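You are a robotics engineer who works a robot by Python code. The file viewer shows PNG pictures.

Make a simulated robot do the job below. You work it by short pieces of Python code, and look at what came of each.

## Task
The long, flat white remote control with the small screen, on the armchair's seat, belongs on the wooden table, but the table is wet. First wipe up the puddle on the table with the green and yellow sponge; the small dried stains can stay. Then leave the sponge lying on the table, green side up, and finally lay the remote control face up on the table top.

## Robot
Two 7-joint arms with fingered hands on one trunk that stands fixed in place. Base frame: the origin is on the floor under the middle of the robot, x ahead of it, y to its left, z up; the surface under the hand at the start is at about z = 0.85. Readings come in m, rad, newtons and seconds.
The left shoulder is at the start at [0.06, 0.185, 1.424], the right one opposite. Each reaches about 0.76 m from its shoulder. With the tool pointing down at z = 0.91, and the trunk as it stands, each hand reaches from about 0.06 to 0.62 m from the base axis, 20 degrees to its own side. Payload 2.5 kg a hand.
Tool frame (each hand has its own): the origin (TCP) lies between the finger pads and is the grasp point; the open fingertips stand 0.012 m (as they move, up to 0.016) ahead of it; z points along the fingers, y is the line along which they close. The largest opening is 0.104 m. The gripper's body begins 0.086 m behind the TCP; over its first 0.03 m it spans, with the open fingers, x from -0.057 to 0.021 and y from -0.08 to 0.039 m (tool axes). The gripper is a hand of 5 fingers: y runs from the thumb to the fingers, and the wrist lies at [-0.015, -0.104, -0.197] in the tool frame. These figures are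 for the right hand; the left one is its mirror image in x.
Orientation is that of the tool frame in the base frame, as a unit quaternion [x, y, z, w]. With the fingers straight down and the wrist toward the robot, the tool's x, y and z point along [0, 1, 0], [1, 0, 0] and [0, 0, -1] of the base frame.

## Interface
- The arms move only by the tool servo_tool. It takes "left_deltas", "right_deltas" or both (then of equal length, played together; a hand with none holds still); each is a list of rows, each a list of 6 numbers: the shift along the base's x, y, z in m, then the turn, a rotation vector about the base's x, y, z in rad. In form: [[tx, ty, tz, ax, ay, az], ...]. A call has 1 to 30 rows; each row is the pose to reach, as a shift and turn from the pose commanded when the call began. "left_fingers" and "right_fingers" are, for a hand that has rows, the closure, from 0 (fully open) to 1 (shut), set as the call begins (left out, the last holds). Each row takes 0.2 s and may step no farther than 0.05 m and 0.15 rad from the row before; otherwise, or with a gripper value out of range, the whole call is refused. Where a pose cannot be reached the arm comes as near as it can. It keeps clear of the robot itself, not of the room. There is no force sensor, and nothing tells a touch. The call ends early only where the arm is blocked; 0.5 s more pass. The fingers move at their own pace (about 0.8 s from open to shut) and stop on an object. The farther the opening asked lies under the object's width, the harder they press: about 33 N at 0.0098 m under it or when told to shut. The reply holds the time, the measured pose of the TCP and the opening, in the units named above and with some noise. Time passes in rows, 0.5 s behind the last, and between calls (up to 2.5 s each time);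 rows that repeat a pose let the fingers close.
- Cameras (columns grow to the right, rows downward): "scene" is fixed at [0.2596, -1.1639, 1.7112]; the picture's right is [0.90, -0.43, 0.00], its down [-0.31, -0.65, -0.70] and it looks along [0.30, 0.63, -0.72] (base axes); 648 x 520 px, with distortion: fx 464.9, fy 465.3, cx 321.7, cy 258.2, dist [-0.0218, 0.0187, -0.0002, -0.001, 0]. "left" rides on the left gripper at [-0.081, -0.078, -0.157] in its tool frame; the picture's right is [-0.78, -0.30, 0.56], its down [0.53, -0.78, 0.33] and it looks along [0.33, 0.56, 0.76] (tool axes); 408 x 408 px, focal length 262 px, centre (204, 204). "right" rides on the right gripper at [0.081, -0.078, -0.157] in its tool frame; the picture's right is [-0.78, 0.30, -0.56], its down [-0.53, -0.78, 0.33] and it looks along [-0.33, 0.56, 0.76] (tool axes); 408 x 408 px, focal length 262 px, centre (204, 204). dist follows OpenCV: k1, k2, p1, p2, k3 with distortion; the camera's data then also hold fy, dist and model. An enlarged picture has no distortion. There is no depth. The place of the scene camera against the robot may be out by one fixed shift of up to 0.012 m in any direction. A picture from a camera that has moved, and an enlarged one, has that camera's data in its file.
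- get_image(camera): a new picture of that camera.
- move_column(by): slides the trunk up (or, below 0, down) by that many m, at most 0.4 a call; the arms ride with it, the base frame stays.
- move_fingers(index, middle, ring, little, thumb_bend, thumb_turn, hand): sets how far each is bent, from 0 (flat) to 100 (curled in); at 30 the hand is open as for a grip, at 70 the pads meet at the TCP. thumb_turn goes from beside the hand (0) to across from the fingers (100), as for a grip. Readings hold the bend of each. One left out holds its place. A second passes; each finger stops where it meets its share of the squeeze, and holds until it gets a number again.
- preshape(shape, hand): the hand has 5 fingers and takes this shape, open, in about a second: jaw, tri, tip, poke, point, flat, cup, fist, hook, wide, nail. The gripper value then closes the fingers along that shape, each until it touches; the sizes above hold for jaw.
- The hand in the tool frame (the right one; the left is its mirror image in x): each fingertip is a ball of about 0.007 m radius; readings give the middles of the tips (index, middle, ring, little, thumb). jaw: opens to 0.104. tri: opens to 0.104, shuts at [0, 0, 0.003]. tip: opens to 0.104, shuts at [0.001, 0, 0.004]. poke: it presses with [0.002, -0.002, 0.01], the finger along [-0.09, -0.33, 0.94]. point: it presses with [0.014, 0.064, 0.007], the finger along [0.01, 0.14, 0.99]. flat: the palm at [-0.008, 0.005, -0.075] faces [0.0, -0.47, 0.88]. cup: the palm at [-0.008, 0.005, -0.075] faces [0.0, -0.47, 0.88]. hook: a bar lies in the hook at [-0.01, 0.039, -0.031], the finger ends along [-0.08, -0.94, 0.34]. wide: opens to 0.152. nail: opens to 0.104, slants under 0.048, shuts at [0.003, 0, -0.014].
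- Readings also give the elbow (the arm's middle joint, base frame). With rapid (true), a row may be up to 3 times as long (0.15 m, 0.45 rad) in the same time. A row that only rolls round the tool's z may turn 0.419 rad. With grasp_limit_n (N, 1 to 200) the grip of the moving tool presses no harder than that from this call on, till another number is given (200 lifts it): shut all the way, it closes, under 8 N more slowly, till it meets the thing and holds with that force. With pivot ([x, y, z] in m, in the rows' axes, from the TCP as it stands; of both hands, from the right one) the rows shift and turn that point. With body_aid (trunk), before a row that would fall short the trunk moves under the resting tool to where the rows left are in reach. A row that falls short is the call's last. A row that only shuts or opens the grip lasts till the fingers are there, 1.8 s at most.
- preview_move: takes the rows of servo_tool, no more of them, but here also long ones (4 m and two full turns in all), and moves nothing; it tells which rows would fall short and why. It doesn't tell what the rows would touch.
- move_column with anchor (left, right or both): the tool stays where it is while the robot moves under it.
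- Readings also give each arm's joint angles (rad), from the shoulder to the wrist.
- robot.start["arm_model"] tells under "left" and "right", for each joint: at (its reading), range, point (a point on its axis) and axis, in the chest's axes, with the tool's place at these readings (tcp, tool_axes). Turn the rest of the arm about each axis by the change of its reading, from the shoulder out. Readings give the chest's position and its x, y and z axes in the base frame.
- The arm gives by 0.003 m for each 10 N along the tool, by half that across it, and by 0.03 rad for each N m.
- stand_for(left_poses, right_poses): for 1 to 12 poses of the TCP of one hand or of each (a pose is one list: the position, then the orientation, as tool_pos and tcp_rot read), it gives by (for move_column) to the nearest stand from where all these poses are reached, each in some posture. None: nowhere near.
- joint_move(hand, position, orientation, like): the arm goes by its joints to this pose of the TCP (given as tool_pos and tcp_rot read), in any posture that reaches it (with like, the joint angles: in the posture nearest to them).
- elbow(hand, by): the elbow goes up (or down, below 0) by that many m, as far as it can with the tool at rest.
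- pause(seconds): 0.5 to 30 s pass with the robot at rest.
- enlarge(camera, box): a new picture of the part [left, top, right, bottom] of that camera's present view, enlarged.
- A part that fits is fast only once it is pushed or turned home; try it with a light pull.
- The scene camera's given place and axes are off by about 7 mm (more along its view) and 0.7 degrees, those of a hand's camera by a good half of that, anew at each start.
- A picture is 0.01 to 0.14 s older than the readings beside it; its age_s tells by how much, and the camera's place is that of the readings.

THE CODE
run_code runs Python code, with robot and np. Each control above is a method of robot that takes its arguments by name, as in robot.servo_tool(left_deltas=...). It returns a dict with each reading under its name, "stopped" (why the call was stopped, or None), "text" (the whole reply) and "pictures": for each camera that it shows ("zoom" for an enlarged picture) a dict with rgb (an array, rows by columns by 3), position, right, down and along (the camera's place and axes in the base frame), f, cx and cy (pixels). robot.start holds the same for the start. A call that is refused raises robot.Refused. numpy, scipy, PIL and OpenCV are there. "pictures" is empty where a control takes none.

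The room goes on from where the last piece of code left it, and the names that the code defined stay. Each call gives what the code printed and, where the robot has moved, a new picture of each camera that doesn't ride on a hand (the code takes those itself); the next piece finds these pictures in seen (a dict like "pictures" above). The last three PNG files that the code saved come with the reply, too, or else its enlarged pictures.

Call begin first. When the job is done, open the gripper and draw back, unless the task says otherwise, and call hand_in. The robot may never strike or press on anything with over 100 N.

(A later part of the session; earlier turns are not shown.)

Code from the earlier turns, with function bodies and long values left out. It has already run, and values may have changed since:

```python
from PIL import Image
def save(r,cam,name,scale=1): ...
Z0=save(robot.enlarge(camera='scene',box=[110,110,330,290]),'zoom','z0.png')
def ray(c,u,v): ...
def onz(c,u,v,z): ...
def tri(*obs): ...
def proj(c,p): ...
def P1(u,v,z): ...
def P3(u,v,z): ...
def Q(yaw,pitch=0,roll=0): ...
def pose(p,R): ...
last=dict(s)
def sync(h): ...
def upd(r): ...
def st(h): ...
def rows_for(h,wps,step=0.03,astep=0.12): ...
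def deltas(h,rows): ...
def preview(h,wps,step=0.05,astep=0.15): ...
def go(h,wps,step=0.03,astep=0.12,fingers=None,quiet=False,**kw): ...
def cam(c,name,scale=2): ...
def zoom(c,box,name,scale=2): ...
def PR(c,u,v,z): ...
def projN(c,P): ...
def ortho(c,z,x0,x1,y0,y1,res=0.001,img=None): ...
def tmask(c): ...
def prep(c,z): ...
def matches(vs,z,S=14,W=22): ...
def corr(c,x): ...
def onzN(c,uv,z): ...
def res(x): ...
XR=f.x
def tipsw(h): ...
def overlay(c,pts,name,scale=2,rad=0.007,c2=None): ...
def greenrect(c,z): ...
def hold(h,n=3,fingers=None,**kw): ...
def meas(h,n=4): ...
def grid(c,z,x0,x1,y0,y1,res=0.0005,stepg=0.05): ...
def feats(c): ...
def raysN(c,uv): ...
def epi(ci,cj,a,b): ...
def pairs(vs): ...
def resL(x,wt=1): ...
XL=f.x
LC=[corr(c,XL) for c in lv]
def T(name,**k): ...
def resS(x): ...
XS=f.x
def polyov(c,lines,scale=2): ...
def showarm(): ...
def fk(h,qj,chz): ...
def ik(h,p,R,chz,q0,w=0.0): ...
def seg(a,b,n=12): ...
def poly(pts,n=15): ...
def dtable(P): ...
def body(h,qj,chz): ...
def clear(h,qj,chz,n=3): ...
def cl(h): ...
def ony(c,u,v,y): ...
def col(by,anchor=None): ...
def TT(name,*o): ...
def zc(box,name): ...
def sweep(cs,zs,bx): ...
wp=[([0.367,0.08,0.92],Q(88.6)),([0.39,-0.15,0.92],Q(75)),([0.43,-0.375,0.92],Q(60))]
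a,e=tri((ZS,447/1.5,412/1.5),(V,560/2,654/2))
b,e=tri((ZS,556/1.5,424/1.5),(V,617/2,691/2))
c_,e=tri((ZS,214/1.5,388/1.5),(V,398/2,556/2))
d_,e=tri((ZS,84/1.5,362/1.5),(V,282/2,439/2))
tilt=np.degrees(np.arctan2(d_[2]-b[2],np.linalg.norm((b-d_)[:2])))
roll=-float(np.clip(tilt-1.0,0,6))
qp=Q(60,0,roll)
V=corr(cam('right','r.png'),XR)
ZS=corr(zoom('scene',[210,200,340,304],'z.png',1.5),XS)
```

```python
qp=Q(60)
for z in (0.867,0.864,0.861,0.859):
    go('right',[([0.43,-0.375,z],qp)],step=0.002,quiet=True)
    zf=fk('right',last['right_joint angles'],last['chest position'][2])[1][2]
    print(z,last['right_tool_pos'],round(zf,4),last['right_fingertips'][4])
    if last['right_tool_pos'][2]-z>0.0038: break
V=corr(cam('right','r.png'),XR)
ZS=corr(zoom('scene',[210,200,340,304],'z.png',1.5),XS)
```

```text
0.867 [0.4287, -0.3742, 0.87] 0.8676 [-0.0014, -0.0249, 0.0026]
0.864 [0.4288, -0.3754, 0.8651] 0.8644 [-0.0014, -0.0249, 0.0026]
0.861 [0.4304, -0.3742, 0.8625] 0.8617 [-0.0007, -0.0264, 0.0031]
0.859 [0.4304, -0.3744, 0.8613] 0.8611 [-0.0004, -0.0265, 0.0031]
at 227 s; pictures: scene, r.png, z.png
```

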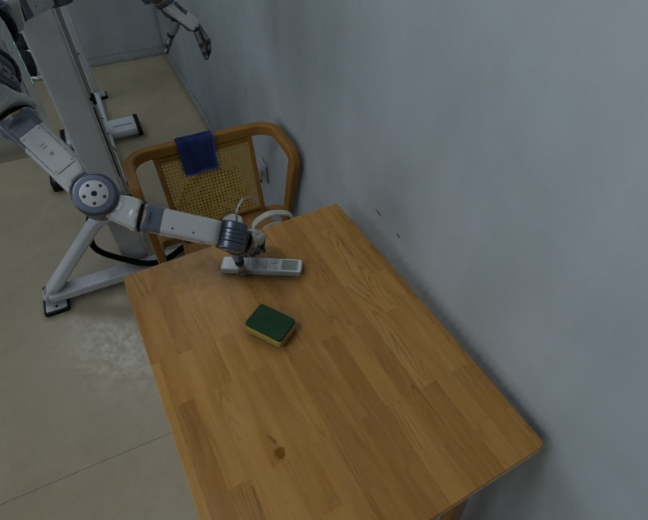

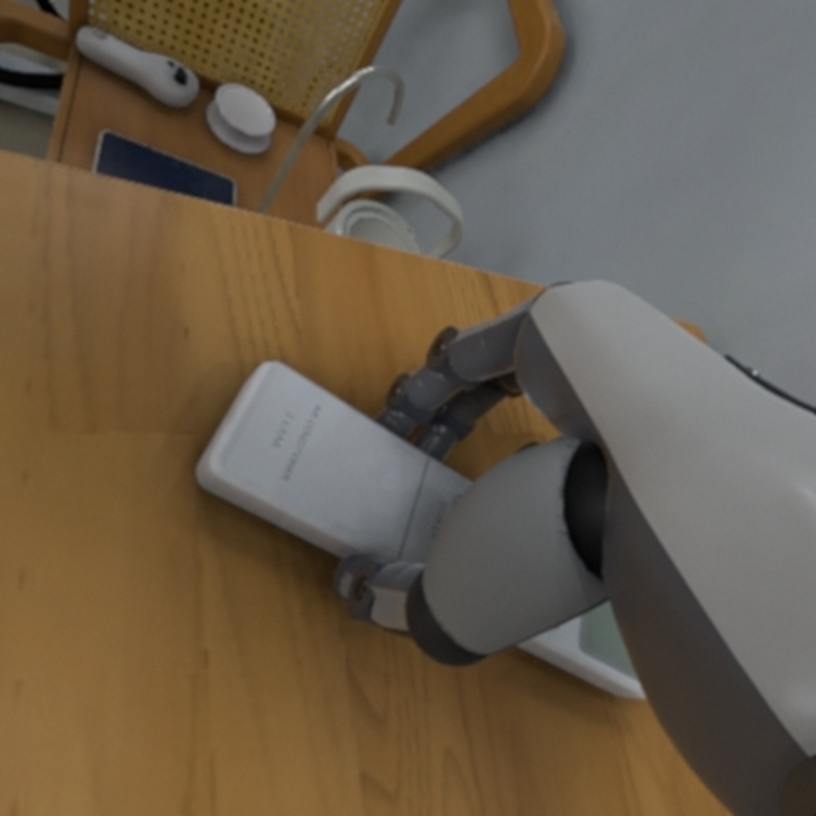

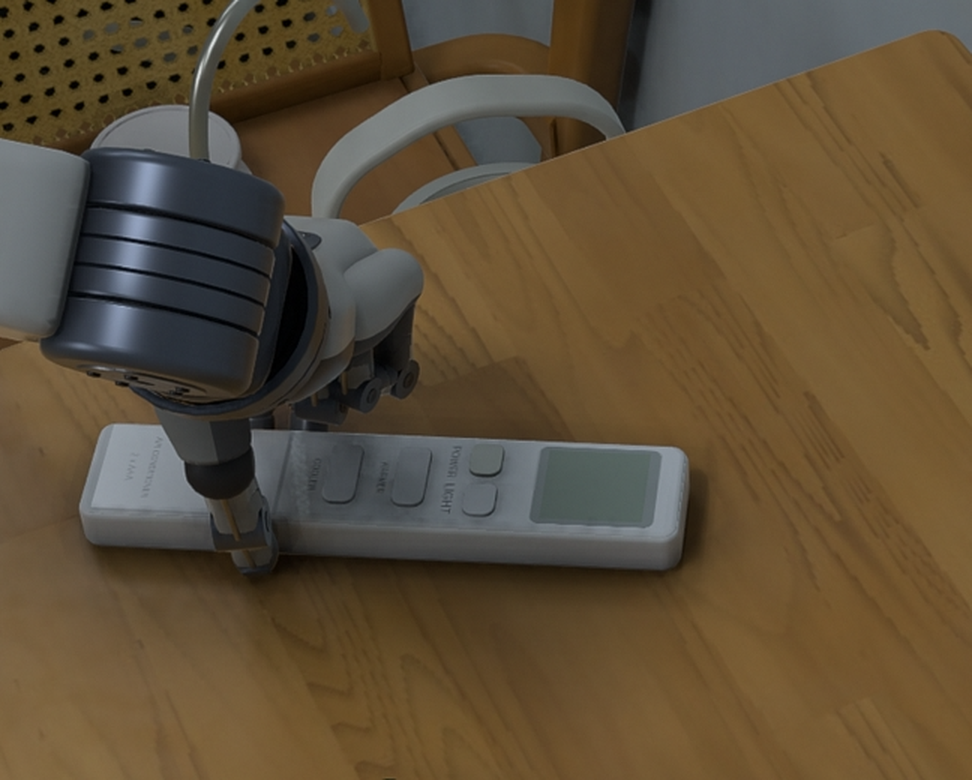

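```python
go('right',[([0.43,-0.375,0.861],qp)],step=0.002,quiet=True)
hold('right',4,0.55);hold('right',4,0.3);st('right')
go('right',[([0.43,-0.375,0.89],qp)],step=0.006,quiet=True)
go('right',[([0.42,-0.375,0.97],qp)],step=0.02,quiet=True)
V=corr(cam('right','r.png'),XR)
go('right',[([0.33,-0.42,1.08],Q(20))],step=0.03,quiet=True)
go('right',[([0.20,-0.50,1.12],Q(0))],step=0.03);cl('right')
upd(robot.pause(seconds=2))
ZS=corr(zoom('scene',[120,215,350,380],'z.png',1.6),XS)
Z0b=zoom('scene',[110,110,330,290],'z0b.png',1)
Image.fromarray(np.hstack([Z0['rgb'],Z0b['rgb']])).save('cmp.png')
```

```text
right t 230.6 pos [ 0.4294 -0.3737  0.863 ] ypr [59.8 -0.2  0.3] open 0.0731 cmd [ 0.43  -0.375  0.861] elbow [0.1749, -0.366, 1.1573] chestz 1.3227 stopped None
   j [0.508, 0.759, -0.361, 0.698, 1.58, -1.23, -1.672] bend [42.0, 42.0, 95.0, 97.0, 42.0, 99.0]
right t 236.8 pos [ 0.1998 -0.4972  1.1227] ypr [ 0.2 -0.6  0.2] open 0.0731 cmd [ 0.2  -0.5   1.12] elbow [-0.0817, -0.3716, 1.1899] chestz 1.3241 stopped None
   j [-0.813, 0.686, 1.47, 1.946, 1.487, -1.569, -0.504] bend [42.0, 42.0, 95.0, 96.0, 42.0, 99.0]
   clear right [(0.297, 'hand', 'table'), (0.354, 'upper', 'table'), (0.361, 'fore', 'table')]
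at 239 s; pictures: scene, z.png, z0b.png, cmp.png
```

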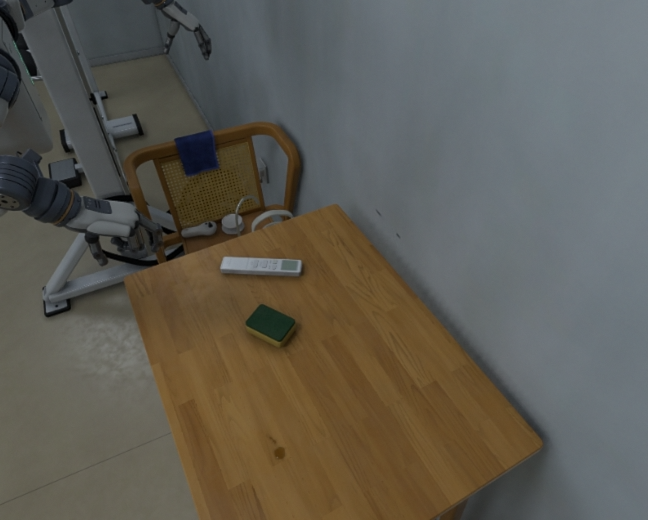

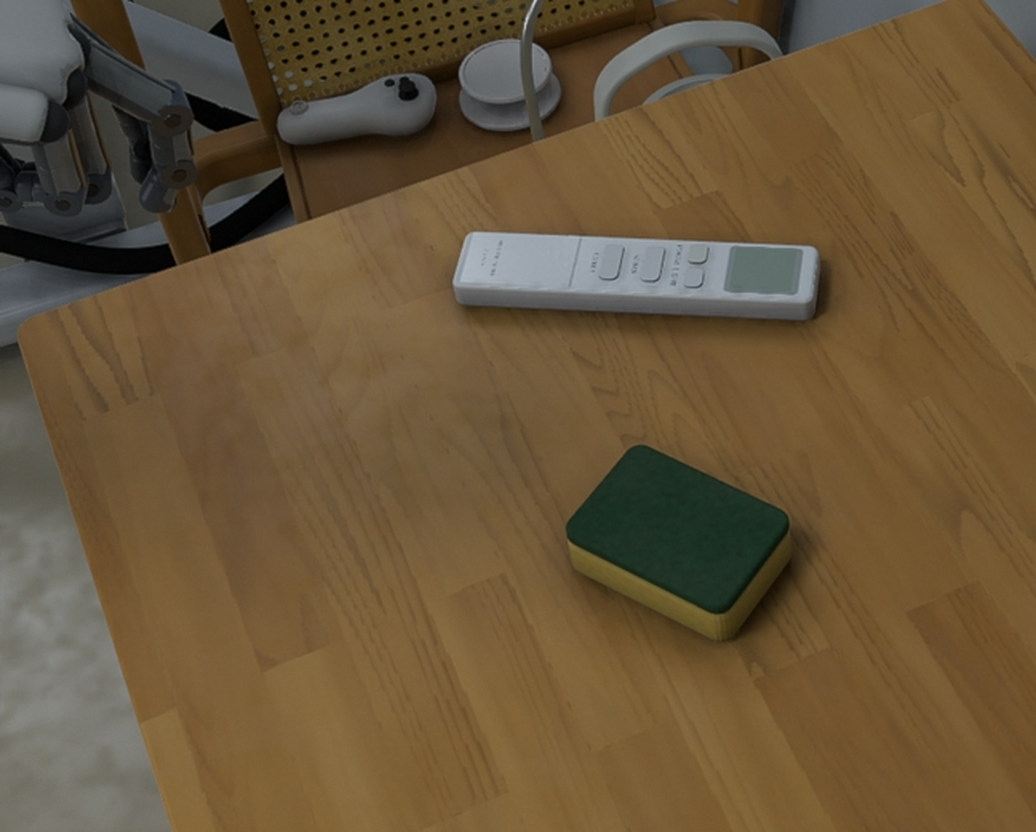

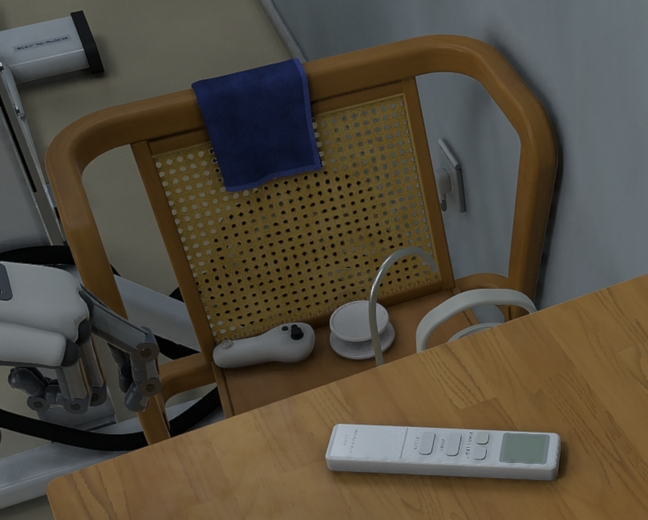

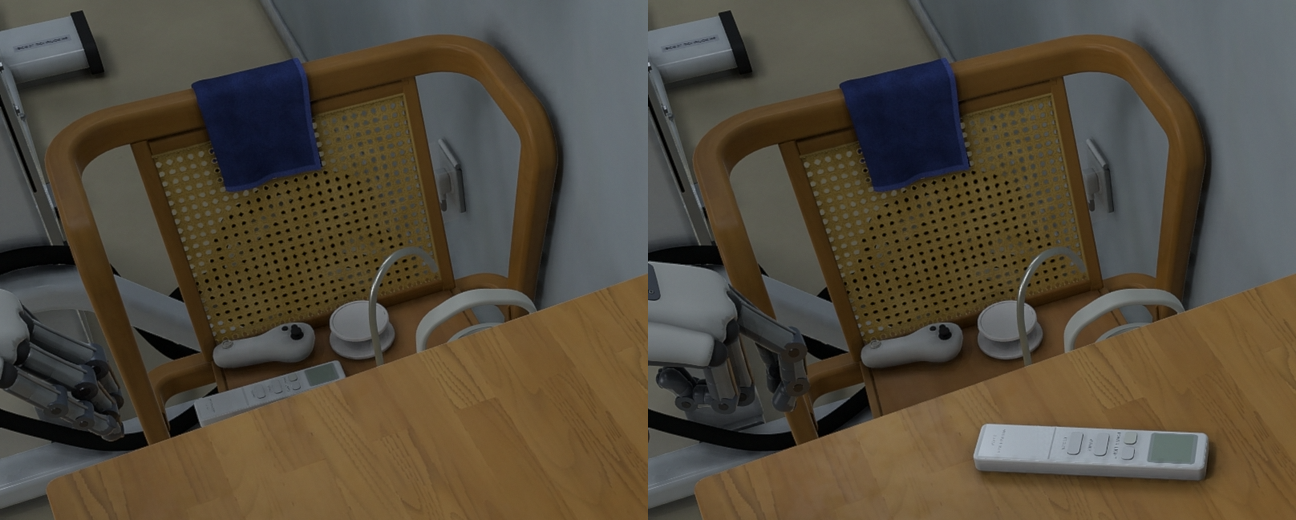

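```python
upd(robot.preshape(shape='jaw',hand='right'));hold('right',4,0.0);st('right')
VL=corr(cam('left','l.png'),XL)
Image.fromarray(np.hstack([grid(LC[4],0.44,0.28,0.66,-0.06,0.32,0.0007),grid(VL,0.44,0.28,0.66,-0.06,0.32,0.0007)])).save('g.png')
```

```text
right t 240.6 pos [ 0.1994 -0.4977  1.1225] ypr [ 0.2 -0.2  0.2] open 0.0967 cmd [ 0.2  -0.5   1.12] elbow [-0.0814, -0.3712, 1.1891] chestz 1.3241 stopped None
   j [-0.815, 0.688, 1.47, 1.944, 1.487, -1.571, -0.506] bend [32.0, 30.0, 30.0, 31.0, 33.0, 97.0]
at 241 s; pictures: scene, l.png, g.png
```

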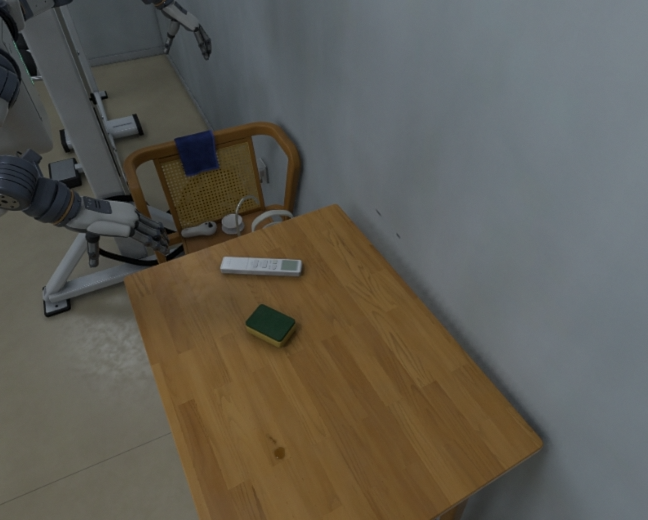

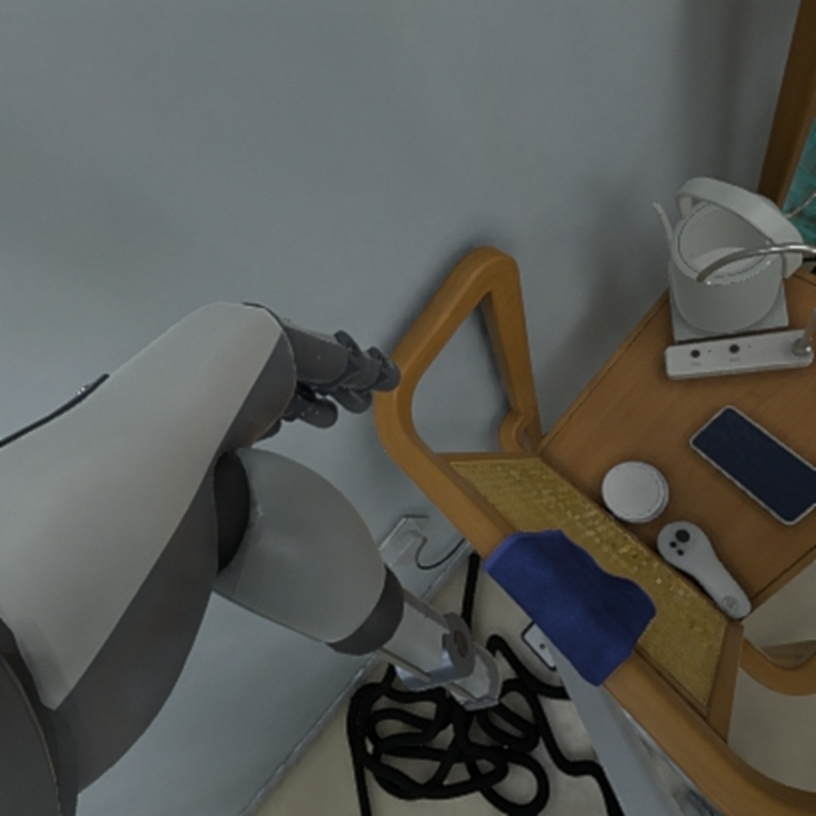

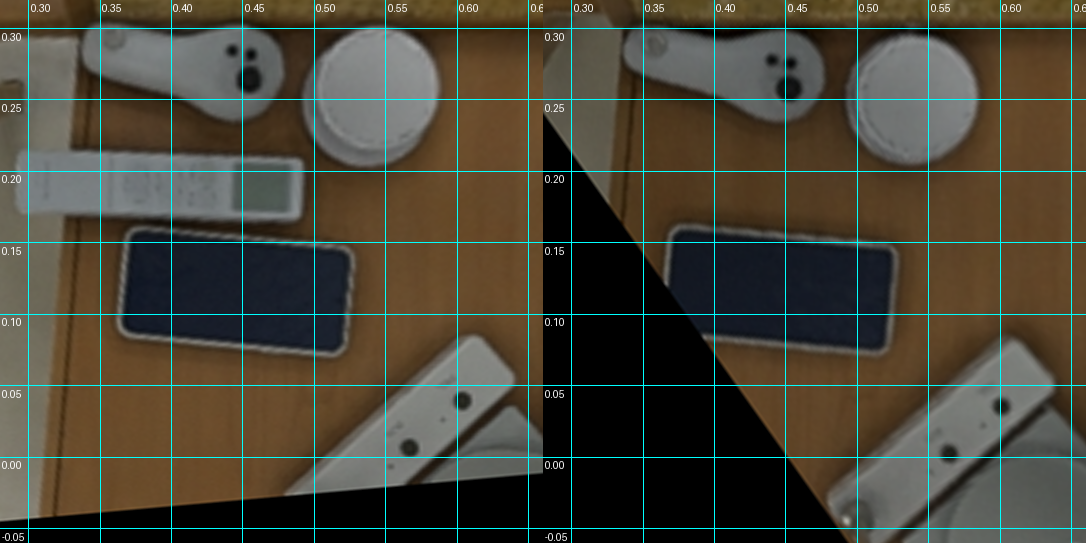

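Request:
hand_in()

```text
Handed in.
```

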